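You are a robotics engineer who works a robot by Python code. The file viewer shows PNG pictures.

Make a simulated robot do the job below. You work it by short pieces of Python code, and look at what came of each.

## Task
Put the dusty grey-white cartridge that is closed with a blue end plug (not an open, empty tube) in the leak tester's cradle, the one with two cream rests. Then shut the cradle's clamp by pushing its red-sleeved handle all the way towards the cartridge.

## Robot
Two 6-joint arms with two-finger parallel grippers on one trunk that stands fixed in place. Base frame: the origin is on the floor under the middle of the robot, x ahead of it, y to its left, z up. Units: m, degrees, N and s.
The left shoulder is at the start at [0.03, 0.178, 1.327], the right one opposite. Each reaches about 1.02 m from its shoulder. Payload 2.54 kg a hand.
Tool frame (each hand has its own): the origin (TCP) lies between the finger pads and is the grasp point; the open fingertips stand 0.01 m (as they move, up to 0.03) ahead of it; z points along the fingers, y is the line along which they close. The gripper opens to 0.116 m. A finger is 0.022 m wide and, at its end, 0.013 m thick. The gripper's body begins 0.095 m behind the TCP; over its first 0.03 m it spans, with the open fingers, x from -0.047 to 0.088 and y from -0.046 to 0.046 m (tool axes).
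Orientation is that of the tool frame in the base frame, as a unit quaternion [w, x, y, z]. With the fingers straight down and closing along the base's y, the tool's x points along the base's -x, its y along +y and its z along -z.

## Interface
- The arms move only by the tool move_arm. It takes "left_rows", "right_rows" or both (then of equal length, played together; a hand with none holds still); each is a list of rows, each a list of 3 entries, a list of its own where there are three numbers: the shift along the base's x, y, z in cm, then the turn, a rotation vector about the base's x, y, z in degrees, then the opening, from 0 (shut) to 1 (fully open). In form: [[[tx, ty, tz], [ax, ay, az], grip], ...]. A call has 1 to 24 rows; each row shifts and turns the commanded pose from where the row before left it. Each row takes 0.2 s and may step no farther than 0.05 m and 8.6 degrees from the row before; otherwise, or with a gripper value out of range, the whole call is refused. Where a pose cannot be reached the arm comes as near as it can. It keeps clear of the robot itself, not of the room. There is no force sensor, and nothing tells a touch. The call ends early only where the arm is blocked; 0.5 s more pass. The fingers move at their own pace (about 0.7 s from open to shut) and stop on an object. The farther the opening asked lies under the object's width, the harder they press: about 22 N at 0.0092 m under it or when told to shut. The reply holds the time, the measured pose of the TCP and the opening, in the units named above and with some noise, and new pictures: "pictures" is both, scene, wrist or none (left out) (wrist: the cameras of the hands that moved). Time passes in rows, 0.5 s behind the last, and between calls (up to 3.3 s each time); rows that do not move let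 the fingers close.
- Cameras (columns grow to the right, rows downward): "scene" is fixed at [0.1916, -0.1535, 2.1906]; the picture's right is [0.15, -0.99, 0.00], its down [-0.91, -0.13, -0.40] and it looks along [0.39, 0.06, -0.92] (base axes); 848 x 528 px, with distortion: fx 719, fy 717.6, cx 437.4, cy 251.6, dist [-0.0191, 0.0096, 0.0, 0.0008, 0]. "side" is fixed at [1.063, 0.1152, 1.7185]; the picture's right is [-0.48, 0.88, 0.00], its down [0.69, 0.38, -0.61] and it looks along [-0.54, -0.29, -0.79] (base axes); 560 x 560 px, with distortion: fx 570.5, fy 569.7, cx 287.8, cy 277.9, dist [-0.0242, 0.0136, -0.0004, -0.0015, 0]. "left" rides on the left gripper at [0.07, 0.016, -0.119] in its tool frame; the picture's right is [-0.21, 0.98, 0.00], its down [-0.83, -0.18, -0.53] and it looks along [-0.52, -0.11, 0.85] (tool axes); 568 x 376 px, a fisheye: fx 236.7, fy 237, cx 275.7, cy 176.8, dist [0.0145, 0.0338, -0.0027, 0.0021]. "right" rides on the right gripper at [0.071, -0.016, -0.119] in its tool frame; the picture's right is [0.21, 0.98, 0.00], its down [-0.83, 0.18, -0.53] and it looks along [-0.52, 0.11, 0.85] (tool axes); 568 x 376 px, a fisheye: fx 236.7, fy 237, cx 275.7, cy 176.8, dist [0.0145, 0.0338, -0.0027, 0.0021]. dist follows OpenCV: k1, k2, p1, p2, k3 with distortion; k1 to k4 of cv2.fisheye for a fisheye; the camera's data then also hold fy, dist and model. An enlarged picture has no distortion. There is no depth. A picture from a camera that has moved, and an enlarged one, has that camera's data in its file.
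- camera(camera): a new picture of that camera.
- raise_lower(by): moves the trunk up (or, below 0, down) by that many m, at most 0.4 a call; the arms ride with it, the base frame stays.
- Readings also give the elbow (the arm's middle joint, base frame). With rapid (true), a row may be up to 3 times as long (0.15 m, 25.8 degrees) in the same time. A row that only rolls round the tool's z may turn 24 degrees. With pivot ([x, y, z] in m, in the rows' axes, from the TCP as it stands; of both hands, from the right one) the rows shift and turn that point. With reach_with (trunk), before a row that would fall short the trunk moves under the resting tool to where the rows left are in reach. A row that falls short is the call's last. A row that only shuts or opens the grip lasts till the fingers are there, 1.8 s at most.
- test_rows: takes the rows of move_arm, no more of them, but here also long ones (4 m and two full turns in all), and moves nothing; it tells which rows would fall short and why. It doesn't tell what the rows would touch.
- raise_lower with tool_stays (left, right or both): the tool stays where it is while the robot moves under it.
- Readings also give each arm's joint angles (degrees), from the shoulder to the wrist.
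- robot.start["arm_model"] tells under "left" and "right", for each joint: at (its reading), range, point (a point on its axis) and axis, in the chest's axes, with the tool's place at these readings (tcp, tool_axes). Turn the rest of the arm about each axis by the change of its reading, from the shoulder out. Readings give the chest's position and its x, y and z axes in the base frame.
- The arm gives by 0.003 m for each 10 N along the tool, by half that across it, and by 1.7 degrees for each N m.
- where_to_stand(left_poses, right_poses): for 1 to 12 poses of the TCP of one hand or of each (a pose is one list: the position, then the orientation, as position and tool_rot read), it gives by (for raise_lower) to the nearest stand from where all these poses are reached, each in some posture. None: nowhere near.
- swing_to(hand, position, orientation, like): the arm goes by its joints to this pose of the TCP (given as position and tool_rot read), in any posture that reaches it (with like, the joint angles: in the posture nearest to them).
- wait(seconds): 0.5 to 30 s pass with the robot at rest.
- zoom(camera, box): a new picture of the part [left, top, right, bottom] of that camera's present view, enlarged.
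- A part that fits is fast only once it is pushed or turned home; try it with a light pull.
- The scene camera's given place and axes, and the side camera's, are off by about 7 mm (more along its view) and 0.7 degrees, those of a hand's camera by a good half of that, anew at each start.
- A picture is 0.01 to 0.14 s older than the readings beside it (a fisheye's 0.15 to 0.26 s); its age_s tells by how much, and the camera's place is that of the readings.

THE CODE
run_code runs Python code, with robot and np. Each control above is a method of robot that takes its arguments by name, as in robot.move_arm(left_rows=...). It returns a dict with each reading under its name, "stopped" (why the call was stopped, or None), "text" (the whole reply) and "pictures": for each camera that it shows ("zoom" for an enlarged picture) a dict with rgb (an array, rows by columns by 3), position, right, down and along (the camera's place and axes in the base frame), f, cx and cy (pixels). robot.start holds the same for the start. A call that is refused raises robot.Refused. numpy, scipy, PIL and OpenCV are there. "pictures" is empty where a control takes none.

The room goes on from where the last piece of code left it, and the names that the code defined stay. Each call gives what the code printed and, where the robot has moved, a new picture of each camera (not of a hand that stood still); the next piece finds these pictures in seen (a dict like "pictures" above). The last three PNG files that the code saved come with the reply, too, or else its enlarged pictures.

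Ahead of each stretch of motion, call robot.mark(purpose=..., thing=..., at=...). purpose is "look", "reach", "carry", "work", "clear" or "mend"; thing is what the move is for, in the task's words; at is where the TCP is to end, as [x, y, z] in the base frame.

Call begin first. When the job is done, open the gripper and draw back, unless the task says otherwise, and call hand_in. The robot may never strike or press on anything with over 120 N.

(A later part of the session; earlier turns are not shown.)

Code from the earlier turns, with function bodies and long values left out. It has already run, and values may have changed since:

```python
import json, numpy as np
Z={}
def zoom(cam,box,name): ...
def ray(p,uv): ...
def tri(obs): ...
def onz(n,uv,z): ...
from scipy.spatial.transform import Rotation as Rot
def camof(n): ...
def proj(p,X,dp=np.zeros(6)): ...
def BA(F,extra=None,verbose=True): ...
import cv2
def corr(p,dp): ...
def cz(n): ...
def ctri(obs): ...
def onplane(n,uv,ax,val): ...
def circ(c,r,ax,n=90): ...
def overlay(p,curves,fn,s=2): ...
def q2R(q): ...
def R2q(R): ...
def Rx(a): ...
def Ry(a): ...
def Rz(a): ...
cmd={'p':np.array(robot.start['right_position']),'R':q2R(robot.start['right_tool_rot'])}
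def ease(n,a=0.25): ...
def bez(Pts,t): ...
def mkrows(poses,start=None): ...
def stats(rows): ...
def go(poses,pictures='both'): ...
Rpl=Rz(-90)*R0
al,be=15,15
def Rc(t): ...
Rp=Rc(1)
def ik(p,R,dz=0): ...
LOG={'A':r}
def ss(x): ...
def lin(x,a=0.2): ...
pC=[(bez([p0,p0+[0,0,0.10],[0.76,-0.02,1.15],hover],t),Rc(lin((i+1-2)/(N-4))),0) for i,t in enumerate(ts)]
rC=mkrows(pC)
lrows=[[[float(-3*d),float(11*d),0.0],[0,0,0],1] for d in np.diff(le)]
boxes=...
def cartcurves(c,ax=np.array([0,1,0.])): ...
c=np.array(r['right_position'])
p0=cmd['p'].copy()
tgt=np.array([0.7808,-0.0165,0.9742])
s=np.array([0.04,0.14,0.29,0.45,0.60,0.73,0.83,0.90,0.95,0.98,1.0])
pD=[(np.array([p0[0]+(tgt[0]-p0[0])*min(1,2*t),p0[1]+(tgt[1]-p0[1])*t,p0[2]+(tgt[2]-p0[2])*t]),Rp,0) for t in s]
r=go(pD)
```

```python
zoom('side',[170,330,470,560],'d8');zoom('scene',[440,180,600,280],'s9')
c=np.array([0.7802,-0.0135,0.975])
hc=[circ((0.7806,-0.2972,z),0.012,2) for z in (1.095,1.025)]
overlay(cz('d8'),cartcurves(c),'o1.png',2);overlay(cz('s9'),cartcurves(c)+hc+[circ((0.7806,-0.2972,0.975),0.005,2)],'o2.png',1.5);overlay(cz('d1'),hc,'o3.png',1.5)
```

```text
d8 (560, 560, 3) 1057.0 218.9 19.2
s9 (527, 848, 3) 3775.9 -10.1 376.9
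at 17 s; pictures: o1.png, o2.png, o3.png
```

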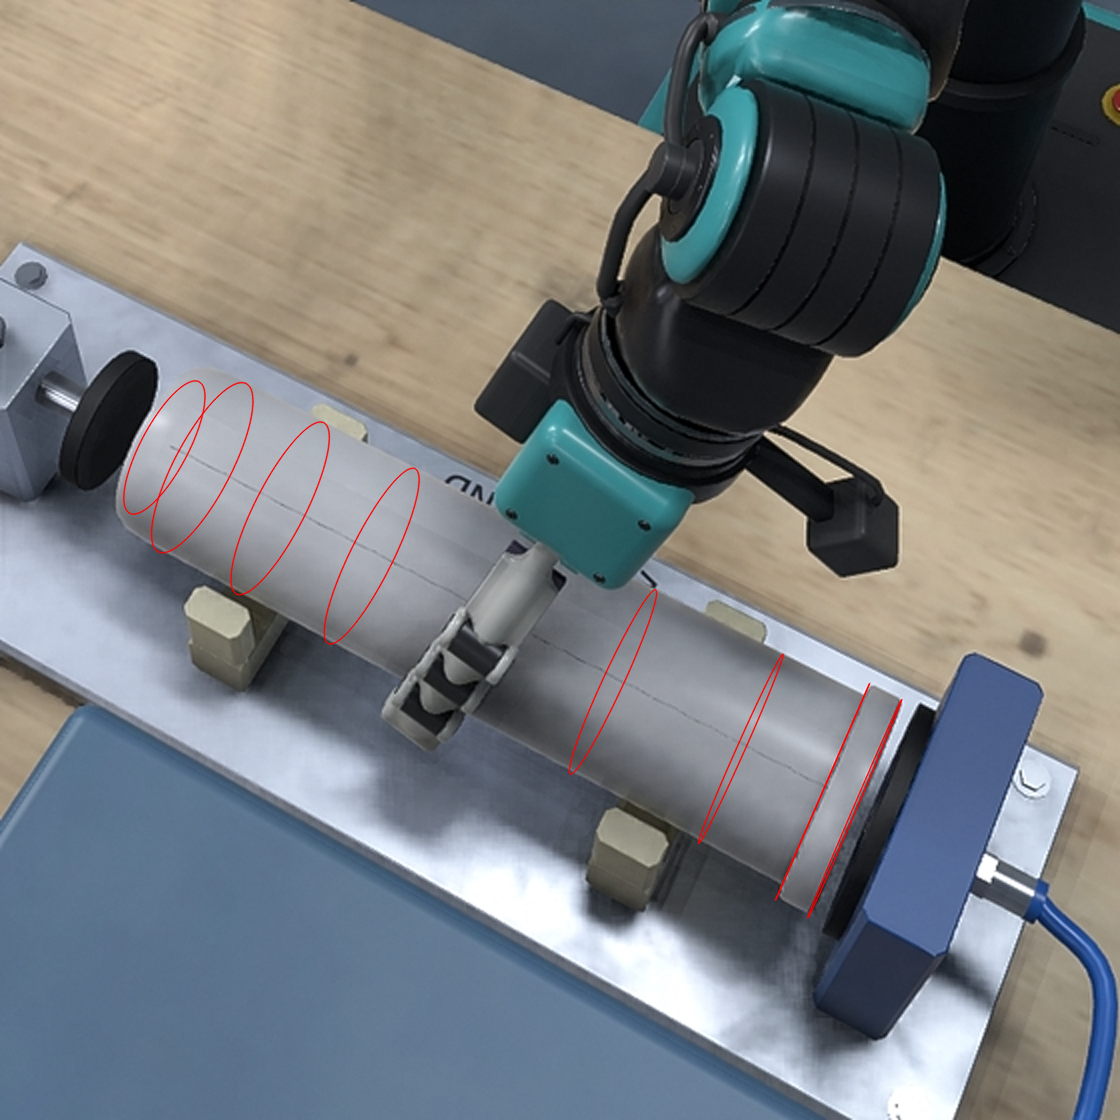

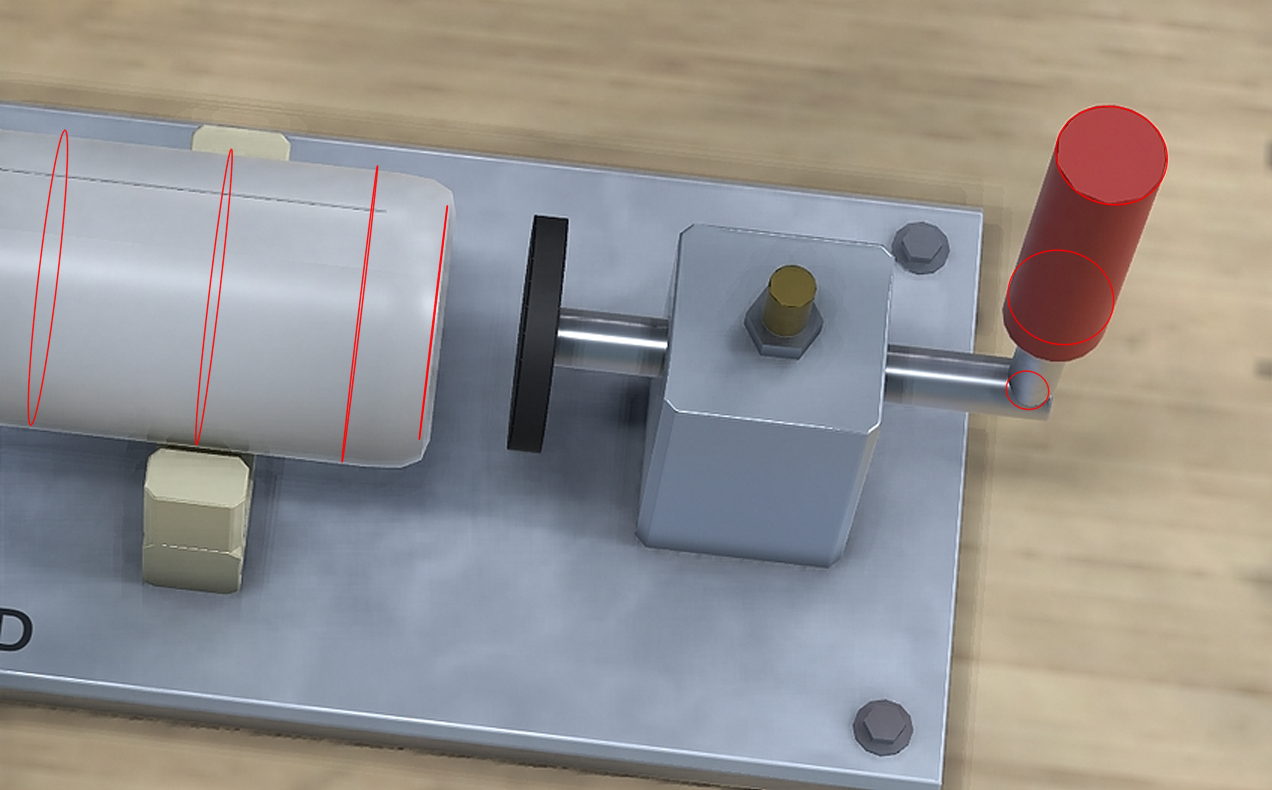

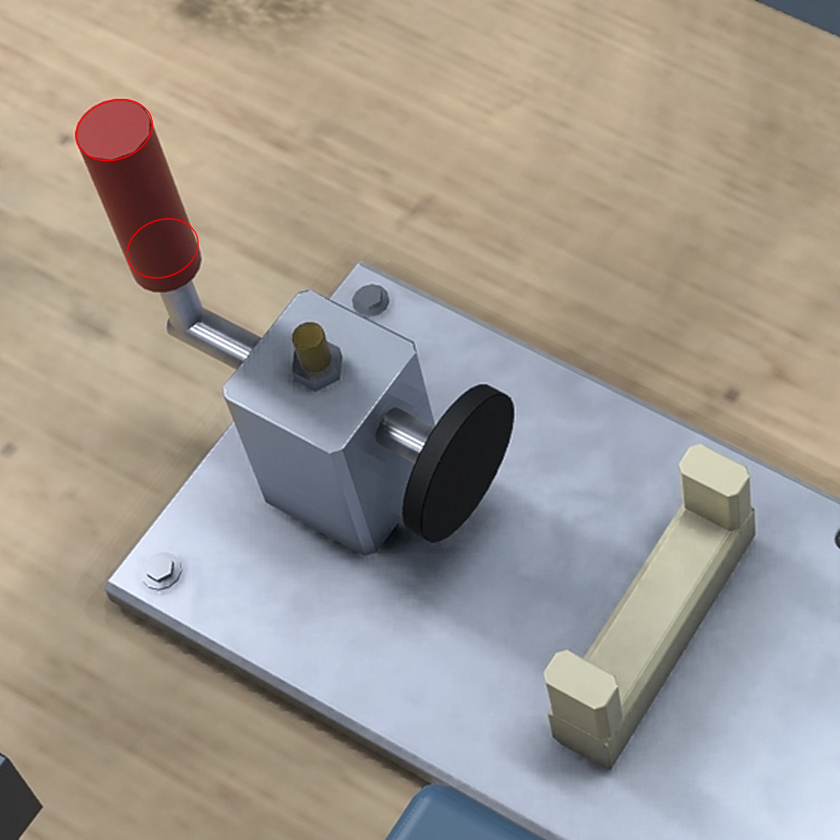

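```python
p0=cmd['p'].copy();up=Ry(-be).apply([0,0,1])
p1=p0+0.085*up+[0,-0.015,0]
pE=[(p0,Rp,0.82)]+[(p0+0.085*up*t+np.array([0,-0.015,0])*t*t,Rp,0.82) for t in ease(6,0.4)]
Rh=Ry(-20)*Rx(30)*Rpl
tipT=np.array([0.011,0,0.027])
Hx,Hy=0.7806,-0.2972
def tcp_for(yc): return np.array([Hx+0.0012,yc,1.042])-Rh.apply(tipT)
prePush=tcp_for(Hy-0.012-0.018)
from scipy.spatial.transform import Slerp
sl=Slerp([0,1],Rot.concatenate([Rp,Rh]))
N=18
pF=[(bez([p1,p1+[-0.02,-0.09,0.07],[0.70,-0.30,1.19],[0.73,-0.385,1.14],prePush],t),sl(lin((i+1)/(N-2))),float(0.82*(1-ss((i+1-2)/8)))) for i,t in enumerate(ease(N,0.25))]
def handpts(g):
    w=g*0.116/2;pts=[]
    for sg in(-1,1):
        for z in np.linspace(-0.06,0.03,10):
            for x in(-0.011,0,0.011):
                for y in(w,w+0.011,w+0.022): pts.append([x,sg*y,z])
    for x in np.linspace(-0.047,0.088,10):
        for y in np.linspace(-0.046,0.046,7):
            for z in(-0.095,-0.125): pts.append([x,y,z])
    return np.array(pts)
bx=dict(boxes);bx['cart']=([0.7445,-0.158,0.94],[0.816,0.13,1.011])
for p,R,g in pF:
    X=R.apply(handpts(g))+p
    d={k:np.linalg.norm(np.maximum(0,np.maximum(np.array(a)-X,X-np.array(b))),axis=1).min() for k,(a,b) in bx.items()}
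    k=min(d,key=d.get);print(p,round(g,2),ik(p,R),k,round(d[k]*1000))
print(stats(mkrows(pE+pF)))
print(robot.test_rows(right_rows=mkrows(pE[1::2]+pF+[(tcp_for(Hy-0.012+0.033),Rh,0)]))['text'])
```

```text
[ 0.7578 -0.0358  1.0596] 0.82 [-16.9  66.5 123.3  80.2  59.8] cart 25
[ 0.755  -0.0489  1.0689] 0.82 [-15.3  63.6 124.3  78.8  58.7] cart 31
[ 0.7503 -0.0709  1.0828] 0.78 [-12.6  59.8 125.4  76.9  57.2] cart 42
[ 0.7444 -0.1002  1.0987] 0.69 [ -9.   55.8 126.2  75.2  55.6] cart 56
[ 0.7384 -0.1332  1.1137] 0.56 [ -5.   52.4 126.5  73.9  54.3] cart 70
[ 0.7332 -0.1671  1.1262] 0.41 [ -0.7  49.9 126.4  73.2  53.4] clamp 80
[ 0.7292 -0.2006  1.1359] 0.26 [  3.6  48.5 125.9  73.3  53.1] handle 77
[ 0.7265 -0.2329  1.1422] 0.13 [  7.9  48.3 125.2  74.   53.2] handle 51
[ 0.7256 -0.263   1.145 ] 0.04 [ 11.8  49.  124.4  75.2  53.8] handle 32
[ 0.7265 -0.2901  1.1442] 0.0 [ 15.3  50.8 123.5  76.9  54.8] handle 27
[ 0.7294 -0.3134  1.1397] 0.0 [ 18.4  53.5 122.5  78.9  56.1] handle 22
[ 0.7342 -0.3323  1.1315] 0.0 [ 20.8  57.1 121.5  81.   57.5] handle 20
[ 0.741  -0.3462  1.1198] 0.0 [ 22.7  61.3 120.4  83.   59.2] handle 17
[ 0.7495 -0.3546  1.1049] 0.0 [ 23.9  66.1 119.3  84.9  60.8] handle 21
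[ 0.759  -0.3571  1.0883] 0.0 [ 24.4  70.7 118.2  86.   62.2] handle 23
[ 0.7676 -0.3551  1.0732] 0.0 [ 24.2  74.2 117.5  86.2  63.2] handle 21
[ 0.7736 -0.3518  1.0626] 0.0 [ 23.8  76.2 117.1  86.   63.7] handle 17
[ 0.7757 -0.3502  1.0588] 0.0 [ 23.6  77.  117.   85.9  63.9] handle 16
(25, np.float64(3.6775081431303795), np.float64(3.310032620151883))
every row is in reach
at 17 s; pictures: scene, side
```

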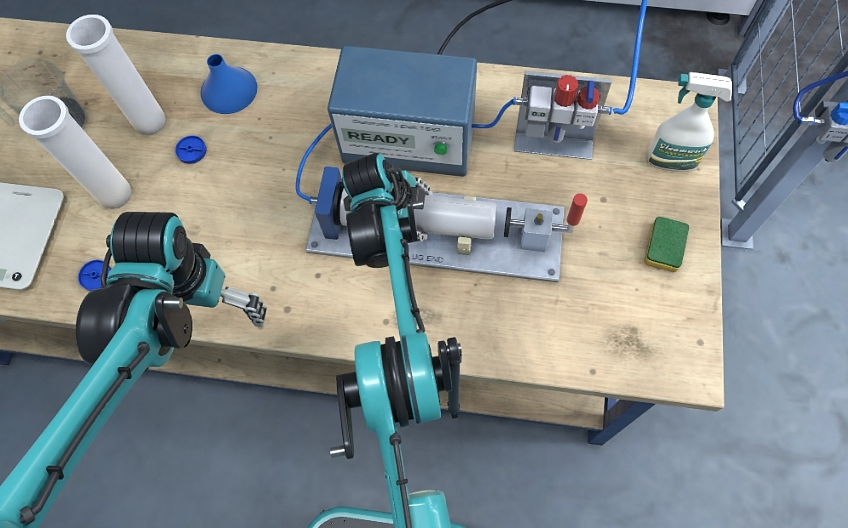

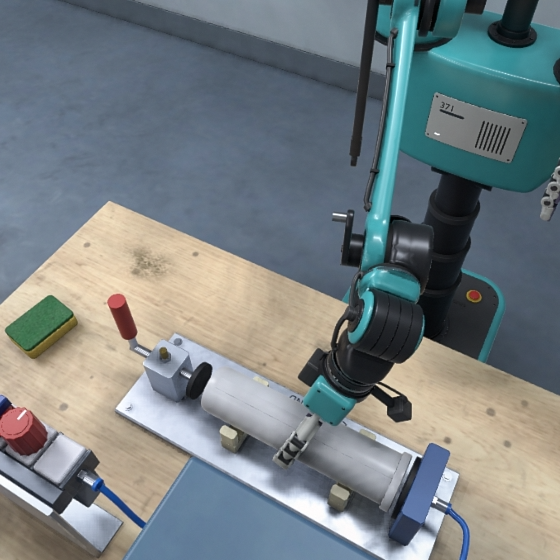

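```python
pF=[(bez([p1,p1+[-0.02,-0.09,0.07],[0.69,-0.31,1.195],[0.725,-0.40,1.145],prePush],t),sl(lin((i+1)/(N-2))),float(0.82*(1-ss((i+1-1)/7)))) for i,t in enumerate(ease(N,0.25))]
print(robot.test_rows(right_rows=mkrows(pE[1::2]+pF))['text'])
robot.mark(purpose='clear',thing='cartridge, left lying in the cradle',at=p1.tolist())
r=go(pE,pictures='none');LOG['E']=r
if r['stopped'] is None and r['right_opening']>0.085:
    robot.mark(purpose='reach',thing="clamp's red-sleeved handle",at=prePush.tolist())
    r=go(pF);LOG['F']=r
```

```text
every row is in reach
stopped None
time_s: 19.1
left_position: [0.4678, 0.2253, 1.2157]
left_tool_rot: [-0.001, 0.0, 1.0, 0.0]
left_opening: 0.1161
left_joint angles: [6.1, 13.6, 0.0, 129.1, 0.0, 89.9, -6.1]
left_elbow: [0.115, 0.1864, 1.6701]
right_position: [0.7574, -0.0309, 1.0572]
right_tool_rot: [0.183, 0.707, 0.683, 0.001]
right_opening: 0.0955
right_joint angles: [-17.6, 65.9, 0.0, 123.8, -19.0, 80.6, 111.3]
right_elbow: [0.3367, -0.0792, 1.4739]
right joints allow a turn about the tool's z of: [60.0, -280.0]
trunk travel left (down, up): [-0.375, 0.165]
chest position: [0.0047, 0.0014, 1.3252]
chest axes: [[1.0, 0.0, -0.0034], [0.0, 1.0, -0.0008], [0.0034, 0.0008, 1.0]]
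err mm [-1.4004  0.6     0.8963] deg [ 0.0771 -0.0803  0.0283]
stopped None
time_s: 23.8
left_position: [0.4683, 0.2229, 1.2172]
left_tool_rot: [-0.001, 0.0, 1.0, 0.001]
left_opening: 0.1161
left_joint angles: [6.1, 13.6, 0.0, 129.1, 0.0, 89.9, -6.1]
left_elbow: [0.115, 0.1864, 1.6701]
right_position: [0.7738, -0.351, 1.0583]
right_tool_rot: [-0.063, 0.641, 0.704, 0.299]
right_opening: 0.0
right_joint angles: [23.8, 75.4, 0.0, 118.0, 35.4, 86.0, 59.5]
right_elbow: [0.3414, -0.3196, 1.4162]
right joints allow a turn about the tool's z of: [110.0, -230.0]
trunk travel left (down, up): [-0.375, 0.165]
chest position: [0.005, -0.0016, 1.3265]
chest axes: [[1.0, 0.0, -0.0034], [0.0, 1.0, 0.0008], [0.0034, -0.0008, 1.0]]
err mm [-1.8838 -0.7737 -0.5042] deg [0.1272 0.1066 0.0037]
at 24 s; pictures: scene, right, side
```

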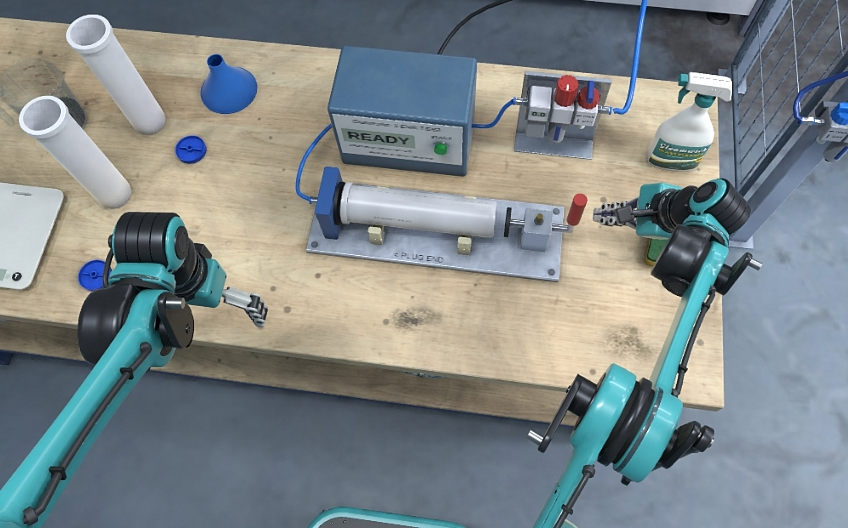

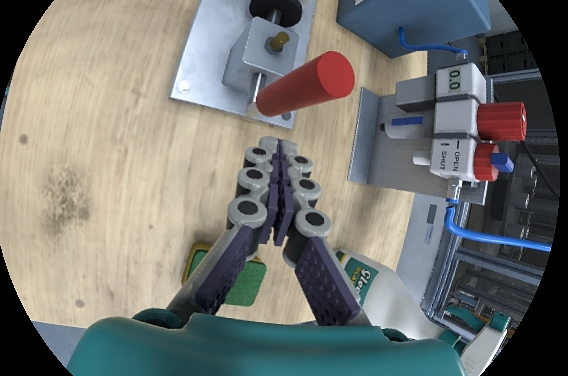

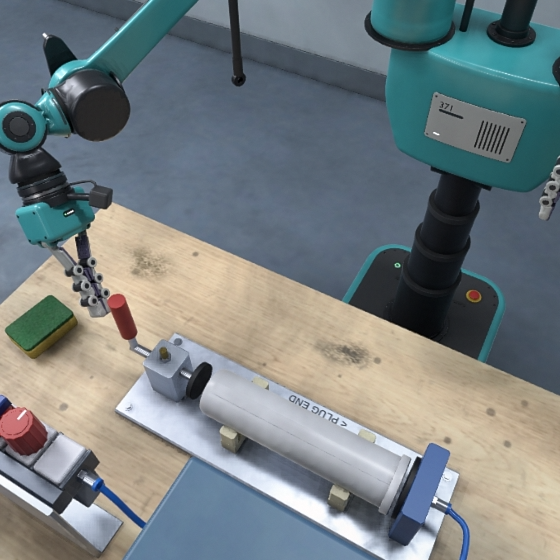

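```python
zoom('scene',[500,170,640,258],'s10');zoom('side',[60,260,160,360],'d9');zoom('scene',[310,165,530,265],'s11')
```

```text
s10 (527, 848, 3) 4290.8 -367.8 488.5
d9 (560, 560, 3) 3179.8 1272.4 100.0
s11 (527, 848, 3) 2769.3 491.1 404.9
at 24 s; pictures: 050_zoom.png, 051_zoom.png, 052_zoom.png
```

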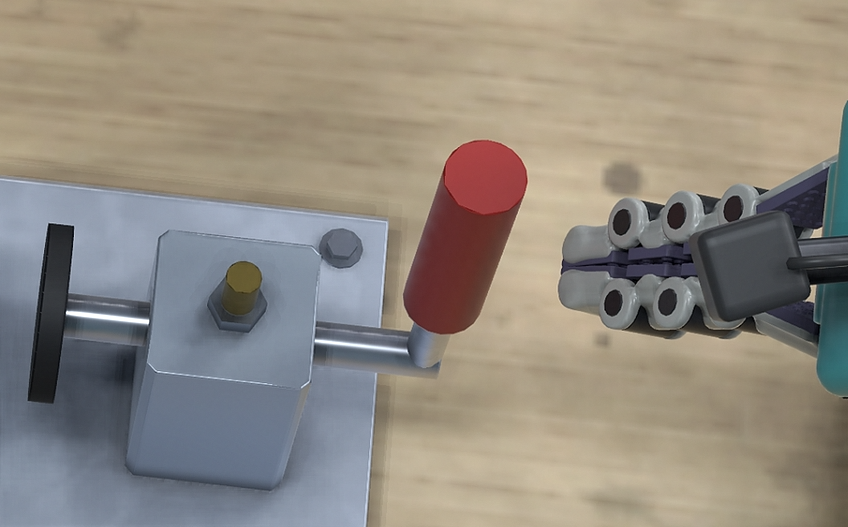

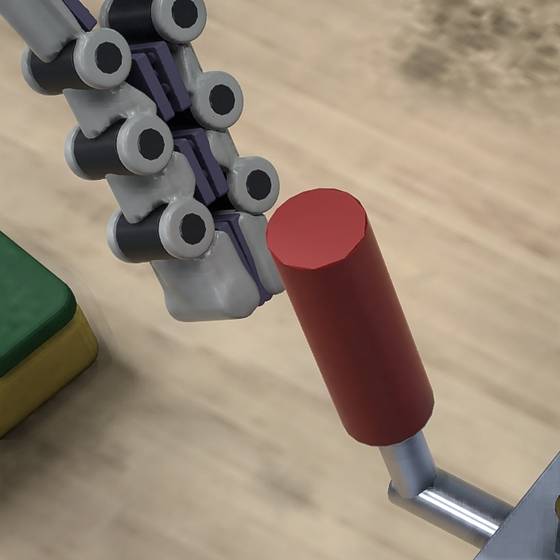

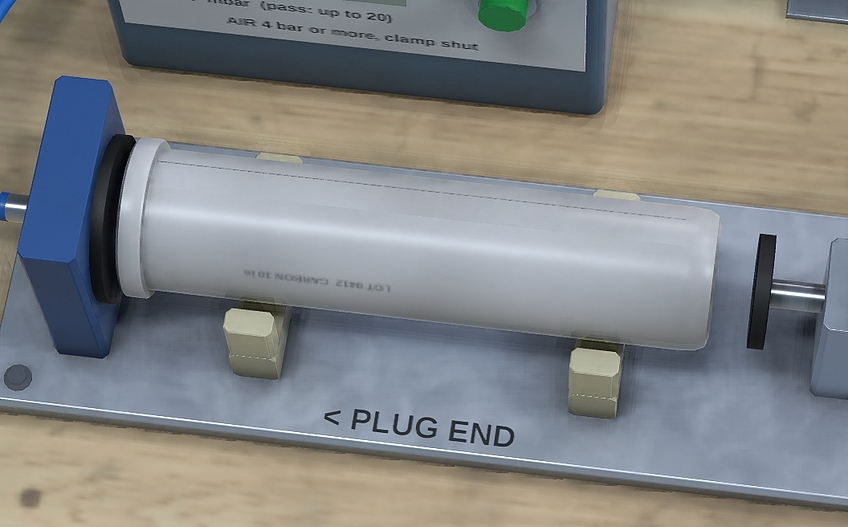

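```python
pT=np.array(r['right_position']);RT=q2R(r['right_tool_rot'])
for k,v in {'tip':[('s10',(562,265)),('d9',(269,297))],'pinF':[('s10',(622,223)),('d9',(192,228))],'pinN':[('s10',(613,303)),('d9',(257,184))],'top':[('s10',(485,177)),('d9',(318,229))]}.items():
    X,e=ctri(v);print(k,X,e,RT.inv().apply(X-pT))
print('cart end',onplane('s11',(714,280),2,1.0),'pad',onplane('s11',(754,290),2,1.0))
```

```text
tip [ 0.7812 -0.3278  1.045 ] [0.3, 0.3] [0.0126 0.0024 0.0246]
pinF [ 0.7844 -0.341   1.0702] [0.2, 0.2] [ 0.0125  0.014  -0.0015]
pinN [ 0.7622 -0.3411  1.0623] [0.4, 0.4] [ 0.0124 -0.0095 -0.0016]
top [ 0.7807 -0.297   1.0951] [0.1, 0.1] [ 0.0629  0.0189 -0.0008]
cart end [ 0.7714 -0.1575  1.    ] pad [ 0.7686 -0.177   1.    ]
at 24 s; pictures: none, as the robot has not moved
```

```python
p0=cmd['p'].copy()
d=np.array([4,11,18,23,28,33,37,41,44.5,47.5,49.5])/1000
pG=[(p0+[0,x,0],Rh,0) for x in d]
robot.mark(purpose='work',thing="push the clamp's red-sleeved handle all the way towards the cartridge",at=pG[-1][0].tolist())
r=go(pG);LOG['G']=r
zoom('scene',[480,170,620,258],'s12');zoom('side',[315,400,475,560],'d10');zoom('side',[90,270,290,470],'d11')
```

```text
stopped None
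time_s: 26.2
left_position: [0.4702, 0.2216, 1.2168]
left_tool_rot: [-0.001, 0.001, 1.0, 0.001]
left_opening: 0.1161
left_joint angles: [6.1, 13.6, 0.0, 129.1, 0.0, 89.9, -6.1]
left_elbow: [0.115, 0.1864, 1.6701]
right_position: [0.7737, -0.3083, 1.0578]
right_tool_rot: [-0.061, 0.642, 0.704, 0.296]
right_opening: 0.0
right_joint angles: [20.4, 71.6, 0.0, 122.3, 34.7, 83.7, 62.4]
right_elbow: [0.3468, -0.2965, 1.439]
right joints allow a turn about the tool's z of: [110.0, -230.0]
trunk travel left (down, up): [-0.375, 0.165]
chest position: [0.0051, -0.0031, 1.3257]
chest axes: [[1.0, -0.0005, -0.0036], [0.0005, 1.0, 0.0022], [0.0036, -0.0022, 1.0]]
err mm [-1.9838 -7.5737 -1.0042] deg [-0.269   0.1997 -0.1244]
s12 (527, 848, 3) 4290.8 -248.6 488.5
d10 (560, 560, 3) 1966.3 -92.9 -422.1
d11 (560, 560, 3) 1588.6 553.0 21.9
at 26 s; pictures: scene, right, side, 054_zoom.png, 055_zoom.png, 056_zoom.png
```

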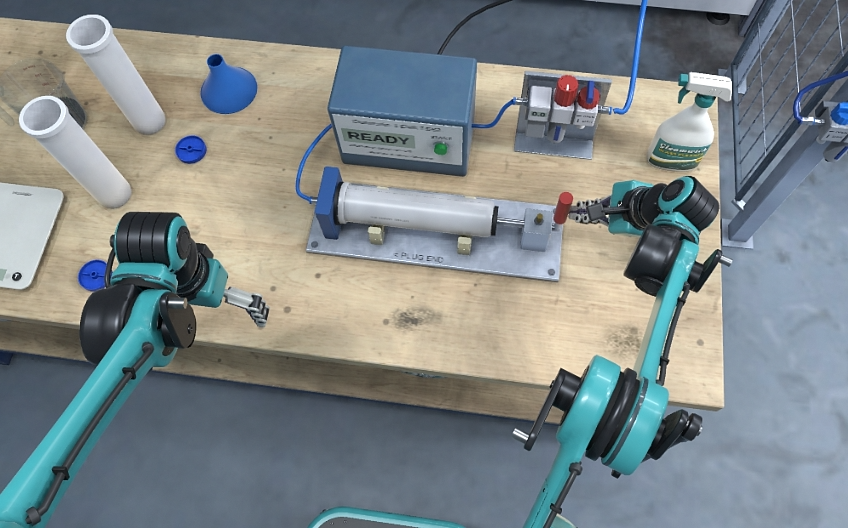

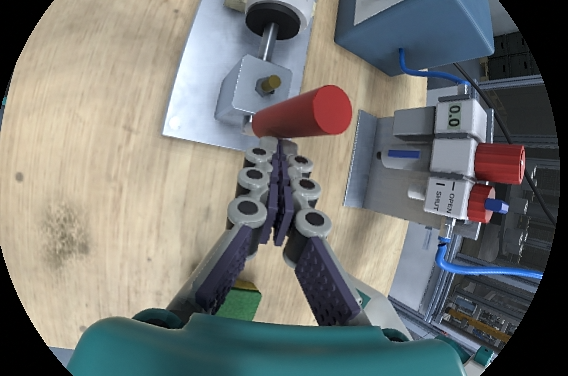

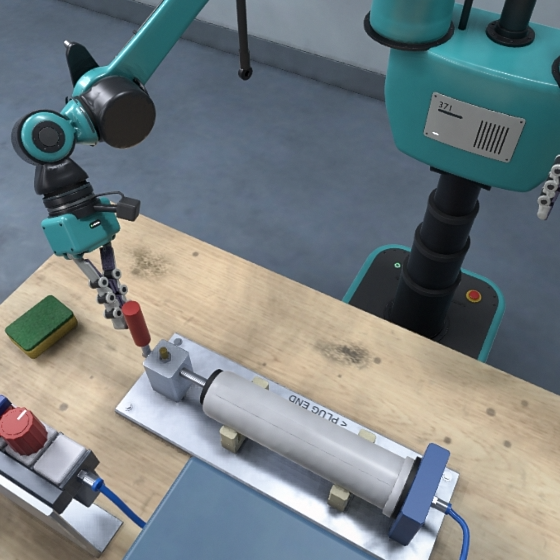

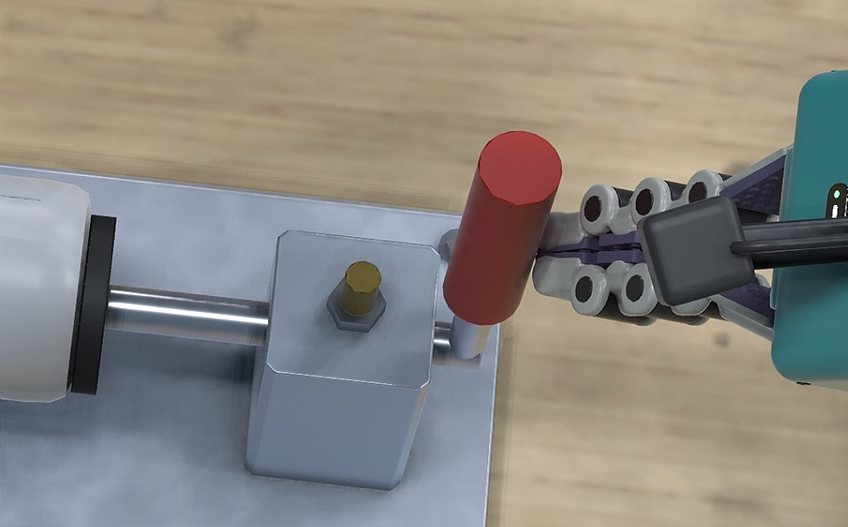

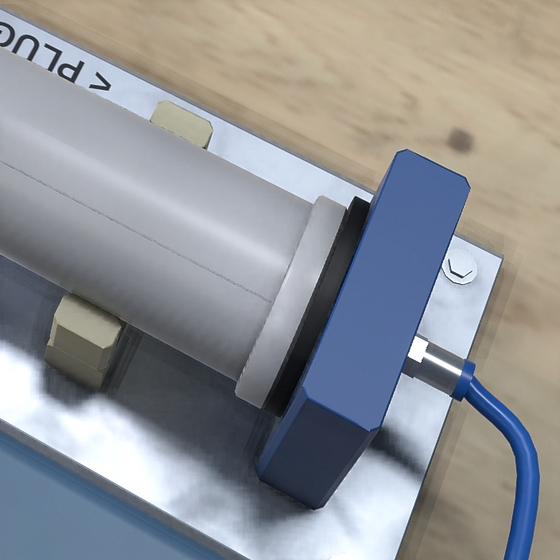

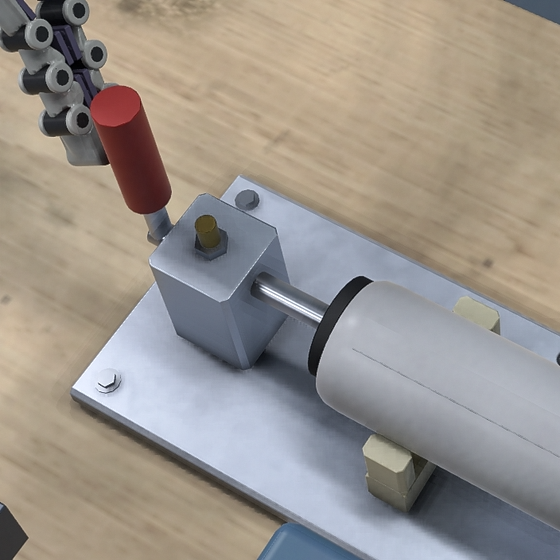

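```python
print('top',ctri([('s12',(520,168)),('d11',(116,107))]))
print('pad',[onplane('s12',uv,2,0.975) for uv in [(91,215),(115,216),(72,392),(97,394)]])
zoom('side',[365,440,455,530],'d12');zoom('scene',[315,170,395,240],'s13');zoom('right',[215,0,335,120],'r6')
```

```text
top (array([ 0.7808, -0.273 ,  1.0945]), [0.1, 0.1])
pad [array([ 0.8115, -0.1529,  0.975 ]), array([ 0.8121, -0.1605,  0.975 ]), array([ 0.7493, -0.1535,  0.975 ]), array([ 0.7496, -0.1613,  0.975 ])]
d12 (560, 560, 3) 3490.9 -473.1 -996.3
s13 (527, 848, 3) 5390.9 1042.6 613.7
r6 (568, 568, 3) 837.7 287.0 772.3
at 26 s; pictures: 058_zoom.png, 059_zoom.png, 060_zoom.png
```

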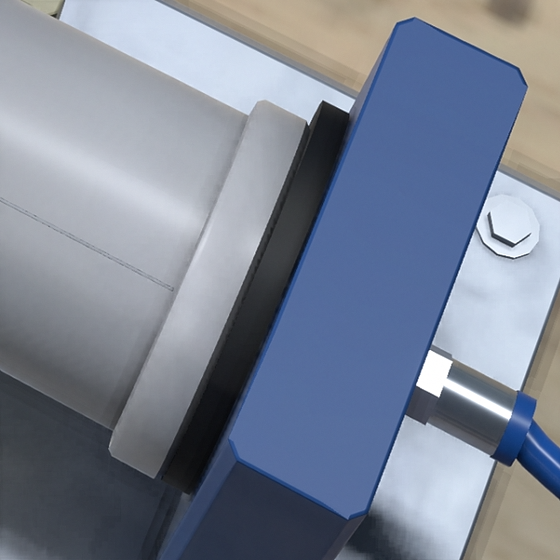

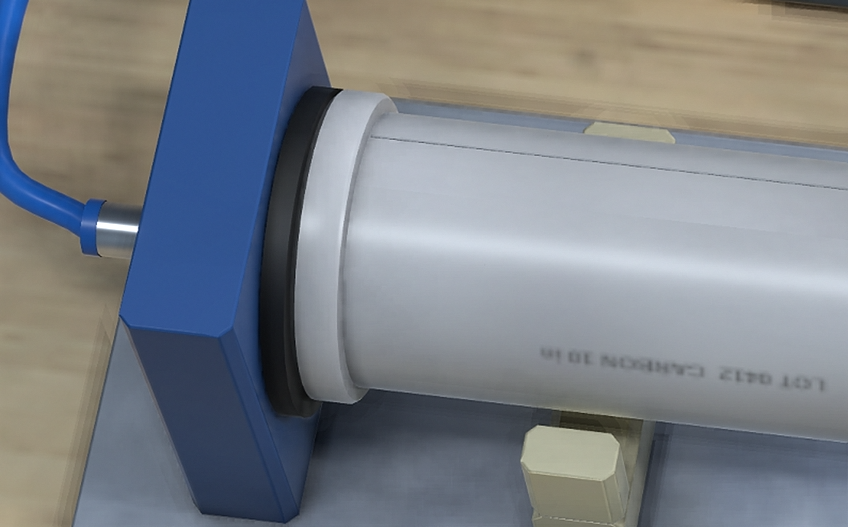

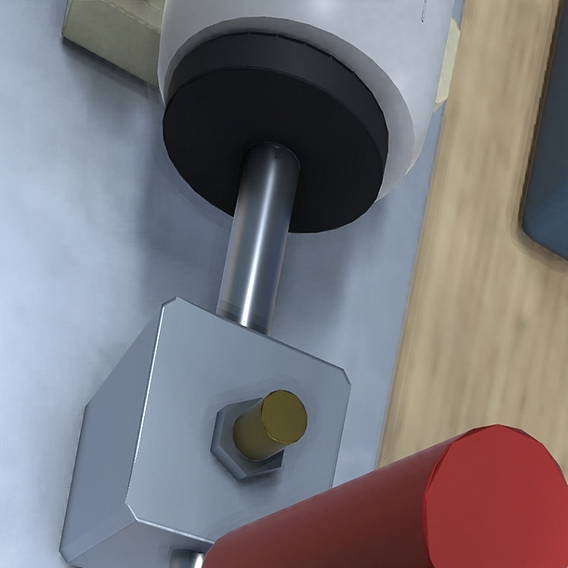

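```python
p0=cmd['p'].copy()
pH=[(p0+[0,x,0],Rh,0) for x in (0.0015,0.003,0.004)]
robot.mark(purpose='work',thing="push the clamp's red-sleeved handle fully home",at=pH[-1][0].tolist())
r=go(pH,pictures='none');LOG['H']=r
zoom('scene',[480,170,620,258],'s14');zoom('side',[365,440,455,530],'d13');
a=Z['s12']['rgb'].astype(np.float32).mean(2);b=Z['s14']['rgb'].astype(np.float32).mean(2)
for nm,(x0,y0,x1,y1) in {'pad':(50,200,150,400),'handle':(460,120,570,220),'block':(300,240,400,340)}.items():
    m=cv2.matchTemplate(b[y0-12:y1+12,max(0,x0-30):x1+30],a[y0:y1,x0:x1],cv2.TM_CCOEFF_NORMED);_,v,_,l=cv2.minMaxLoc(m);print(nm,(l[0]-30)*0.31,'mm',l[1]-12,round(v,3))
```

```text
stopped None
time_s: 26.9
left_position: [0.4699, 0.2219, 1.2168]
left_tool_rot: [-0.001, 0.0, 1.0, 0.001]
left_opening: 0.1161
left_joint angles: [6.3, 13.5, 0.0, 129.1, 0.1, 89.9, -6.3]
left_elbow: [0.1122, 0.1869, 1.671]
right_position: [0.7734, -0.308, 1.0579]
right_tool_rot: [-0.056, 0.645, 0.703, 0.295]
right_opening: 0.0
right_joint angles: [20.2, 71.0, 0.0, 122.8, 34.3, 83.1, 62.7]
right_elbow: [0.3421, -0.2946, 1.4441]
right joints allow a turn about the tool's z of: [110.0, -230.0]
trunk travel left (down, up): [-0.375, 0.165]
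chest position: [0.005, -0.0038, 1.3254]
chest axes: [[1.0, -0.0004, -0.0037], [0.0004, 1.0, 0.0031], [0.0037, -0.0031, 1.0]]
err mm [ -2.2838 -11.2737  -0.9042] deg [-0.7036 -0.0207 -0.604 ]
s14 (527, 848, 3) 4290.8 -248.6 488.5
d13 (560, 560, 3) 3490.9 -473.1 -996.3
pad 0.0 mm 0 1.0
handle 0.0 mm 0 0.999
block 0.0 mm 0 0.999
at 27 s; pictures: scene, side, 062_zoom.png, 063_zoom.png
```

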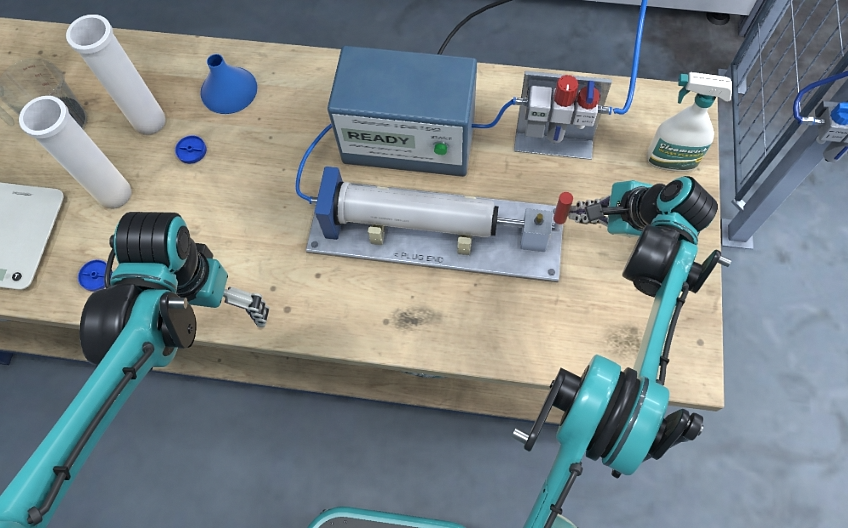

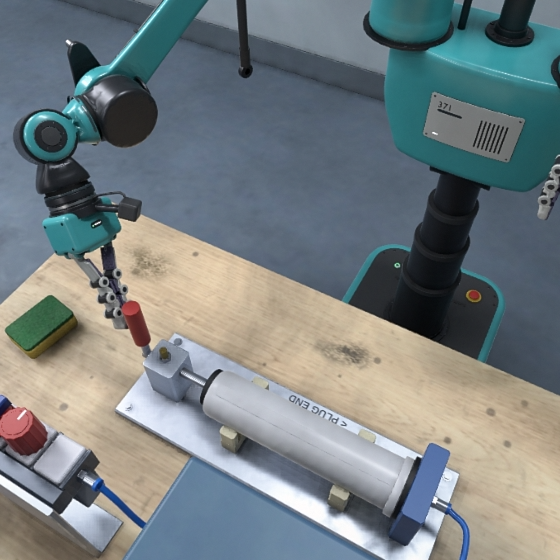

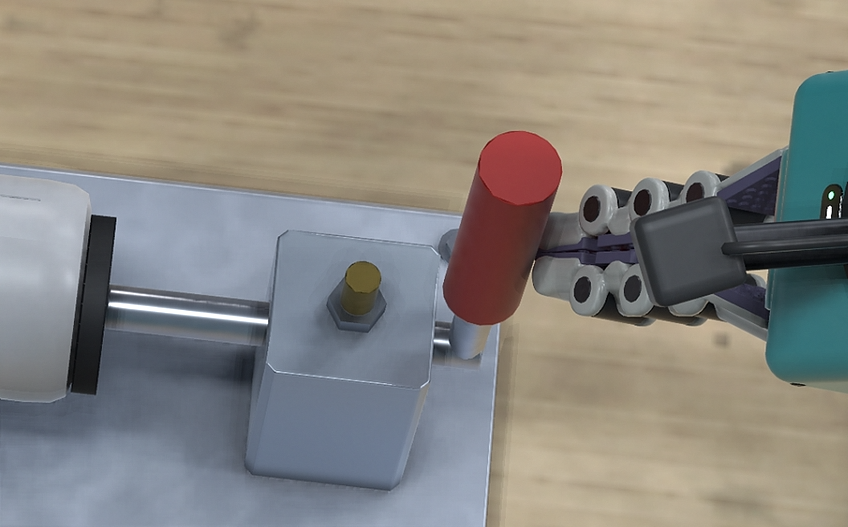

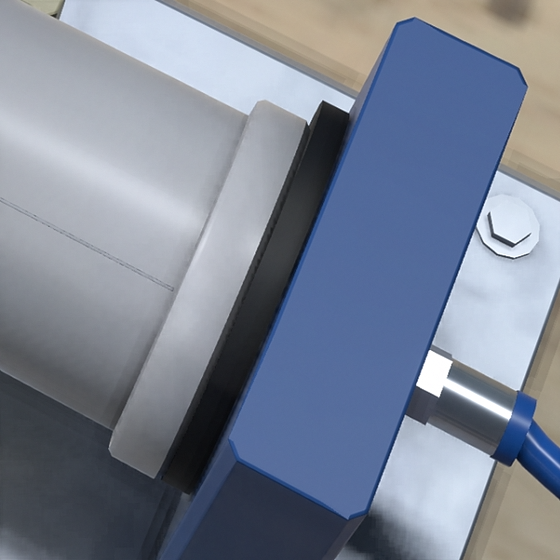

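```python
p0=cmd['p'].copy();pe=np.array([0.66,-0.36,1.18])
N=12
pI=[(bez([p0,p0+[0,-0.075,0.005],[0.73,-0.38,1.13],pe],t),Rh,float(ss((i+1-4)/6))) for i,t in enumerate(ease(N,0.35))]
print(robot.test_rows(right_rows=mkrows(pI))['text'])
robot.mark(purpose='clear',thing="clamp's red-sleeved handle",at=pe.tolist())
r=go(pI);LOG['I']=r
zoom('scene',[480,170,620,258],'s15');zoom('side',[365,440,455,530],'d14');zoom('scene',[295,110,605,300],'s16')
b=Z['s15']['rgb'].astype(np.float32).mean(2)
for nm,(x0,y0,x1,y1) in {'pad':(50,200,150,400),'handle':(460,120,560,200),'block':(300,240,400,340)}.items():
    m=cv2.matchTemplate(b[y0-12:y1+12,max(0,x0-30):x1+30],a[y0:y1,x0:x1],cv2.TM_CCOEFF_NORMED);_,v,_,l=cv2.minMaxLoc(m);print(nm,(l[0]-30)*0.31,'mm',l[1]-12,round(v,3))
```

```text
every row is in reach
stopped None
time_s: 29.9
left_position: [0.4689, 0.2243, 1.2165]
left_tool_rot: [-0.001, 0.0, 1.0, 0.001]
left_opening: 0.1161
left_joint angles: [6.1, 13.7, 0.0, 129.1, 0.0, 89.9, -6.1]
left_elbow: [0.1122, 0.1875, 1.67]
right_position: [0.6585, -0.3593, 1.1814]
right_tool_rot: [-0.062, 0.642, 0.704, 0.298]
right_opening: 0.1159
right_joint angles: [28.7, 47.2, 0.0, 124.3, 35.5, 88.7, 55.5]
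right_elbow: [0.2556, -0.3019, 1.5659]
right joints allow a turn about the tool's z of: [110.0, -220.0]
trunk travel left (down, up): [-0.375, 0.165]
chest position: [0.0037, -0.0011, 1.3257]
chest axes: [[1.0, 0.0, -0.0031], [0.0, 1.0, 0.0007], [0.0031, -0.0007, 1.0]]
err mm [-1.5  0.7  1.4] deg [-0.034   0.1335 -0.1042]
s15 (527, 848, 3) 4290.8 -248.6 488.5
d14 (560, 560, 3) 3490.9 -473.1 -996.3
s16 (527, 848, 3) 1964.2 389.6 391.1
pad 0.0 mm 0 0.989
handle 0.0 mm 0 0.981
block 0.0 mm 0 0.99
at 30 s; pictures: scene, right, side, 067_zoom.png, 068_zoom.png, 069_zoom.png
```

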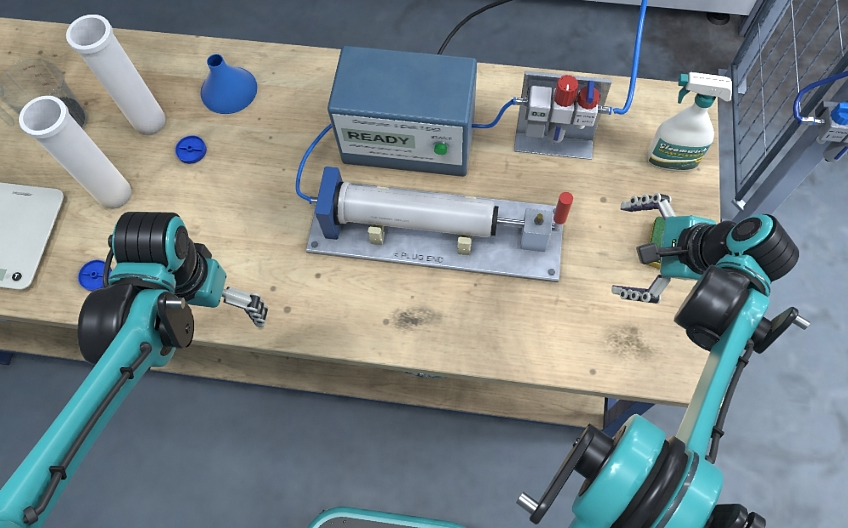

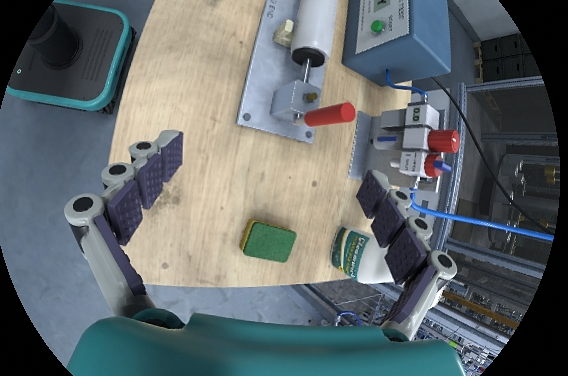

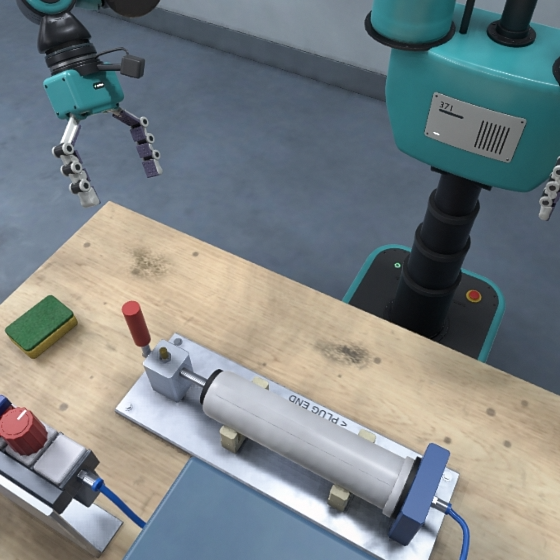

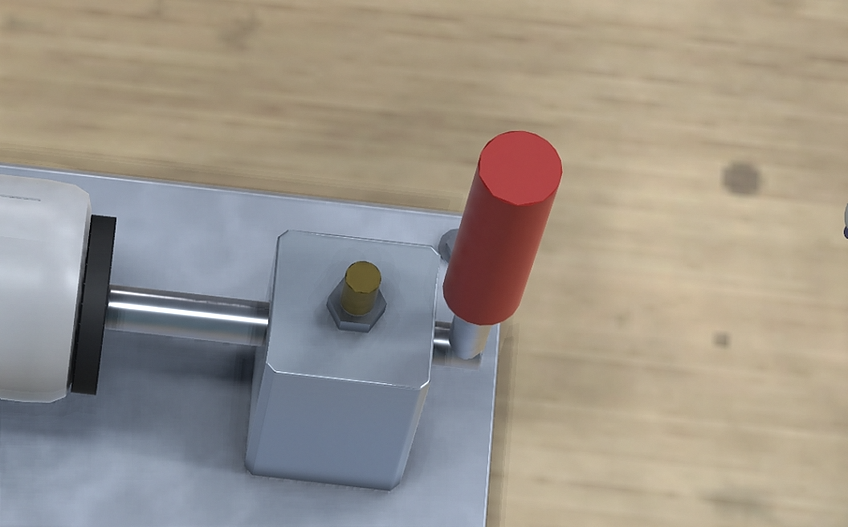

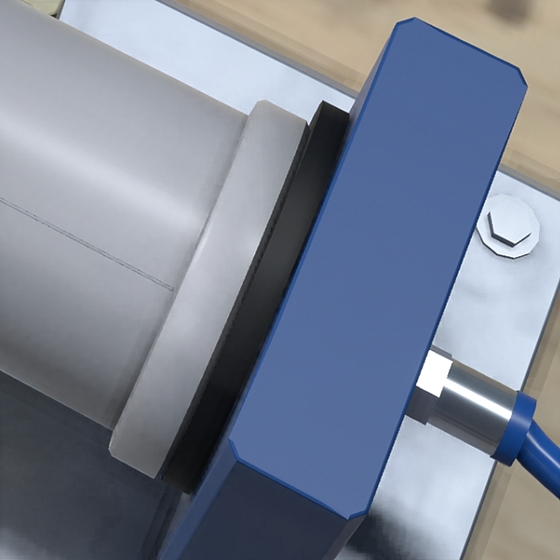

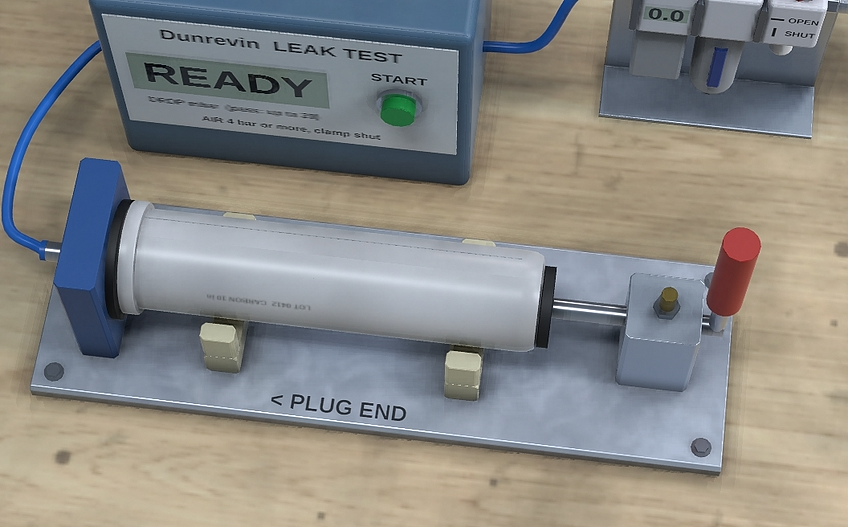

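Request:
hand_in()

```text
Handed in.
```

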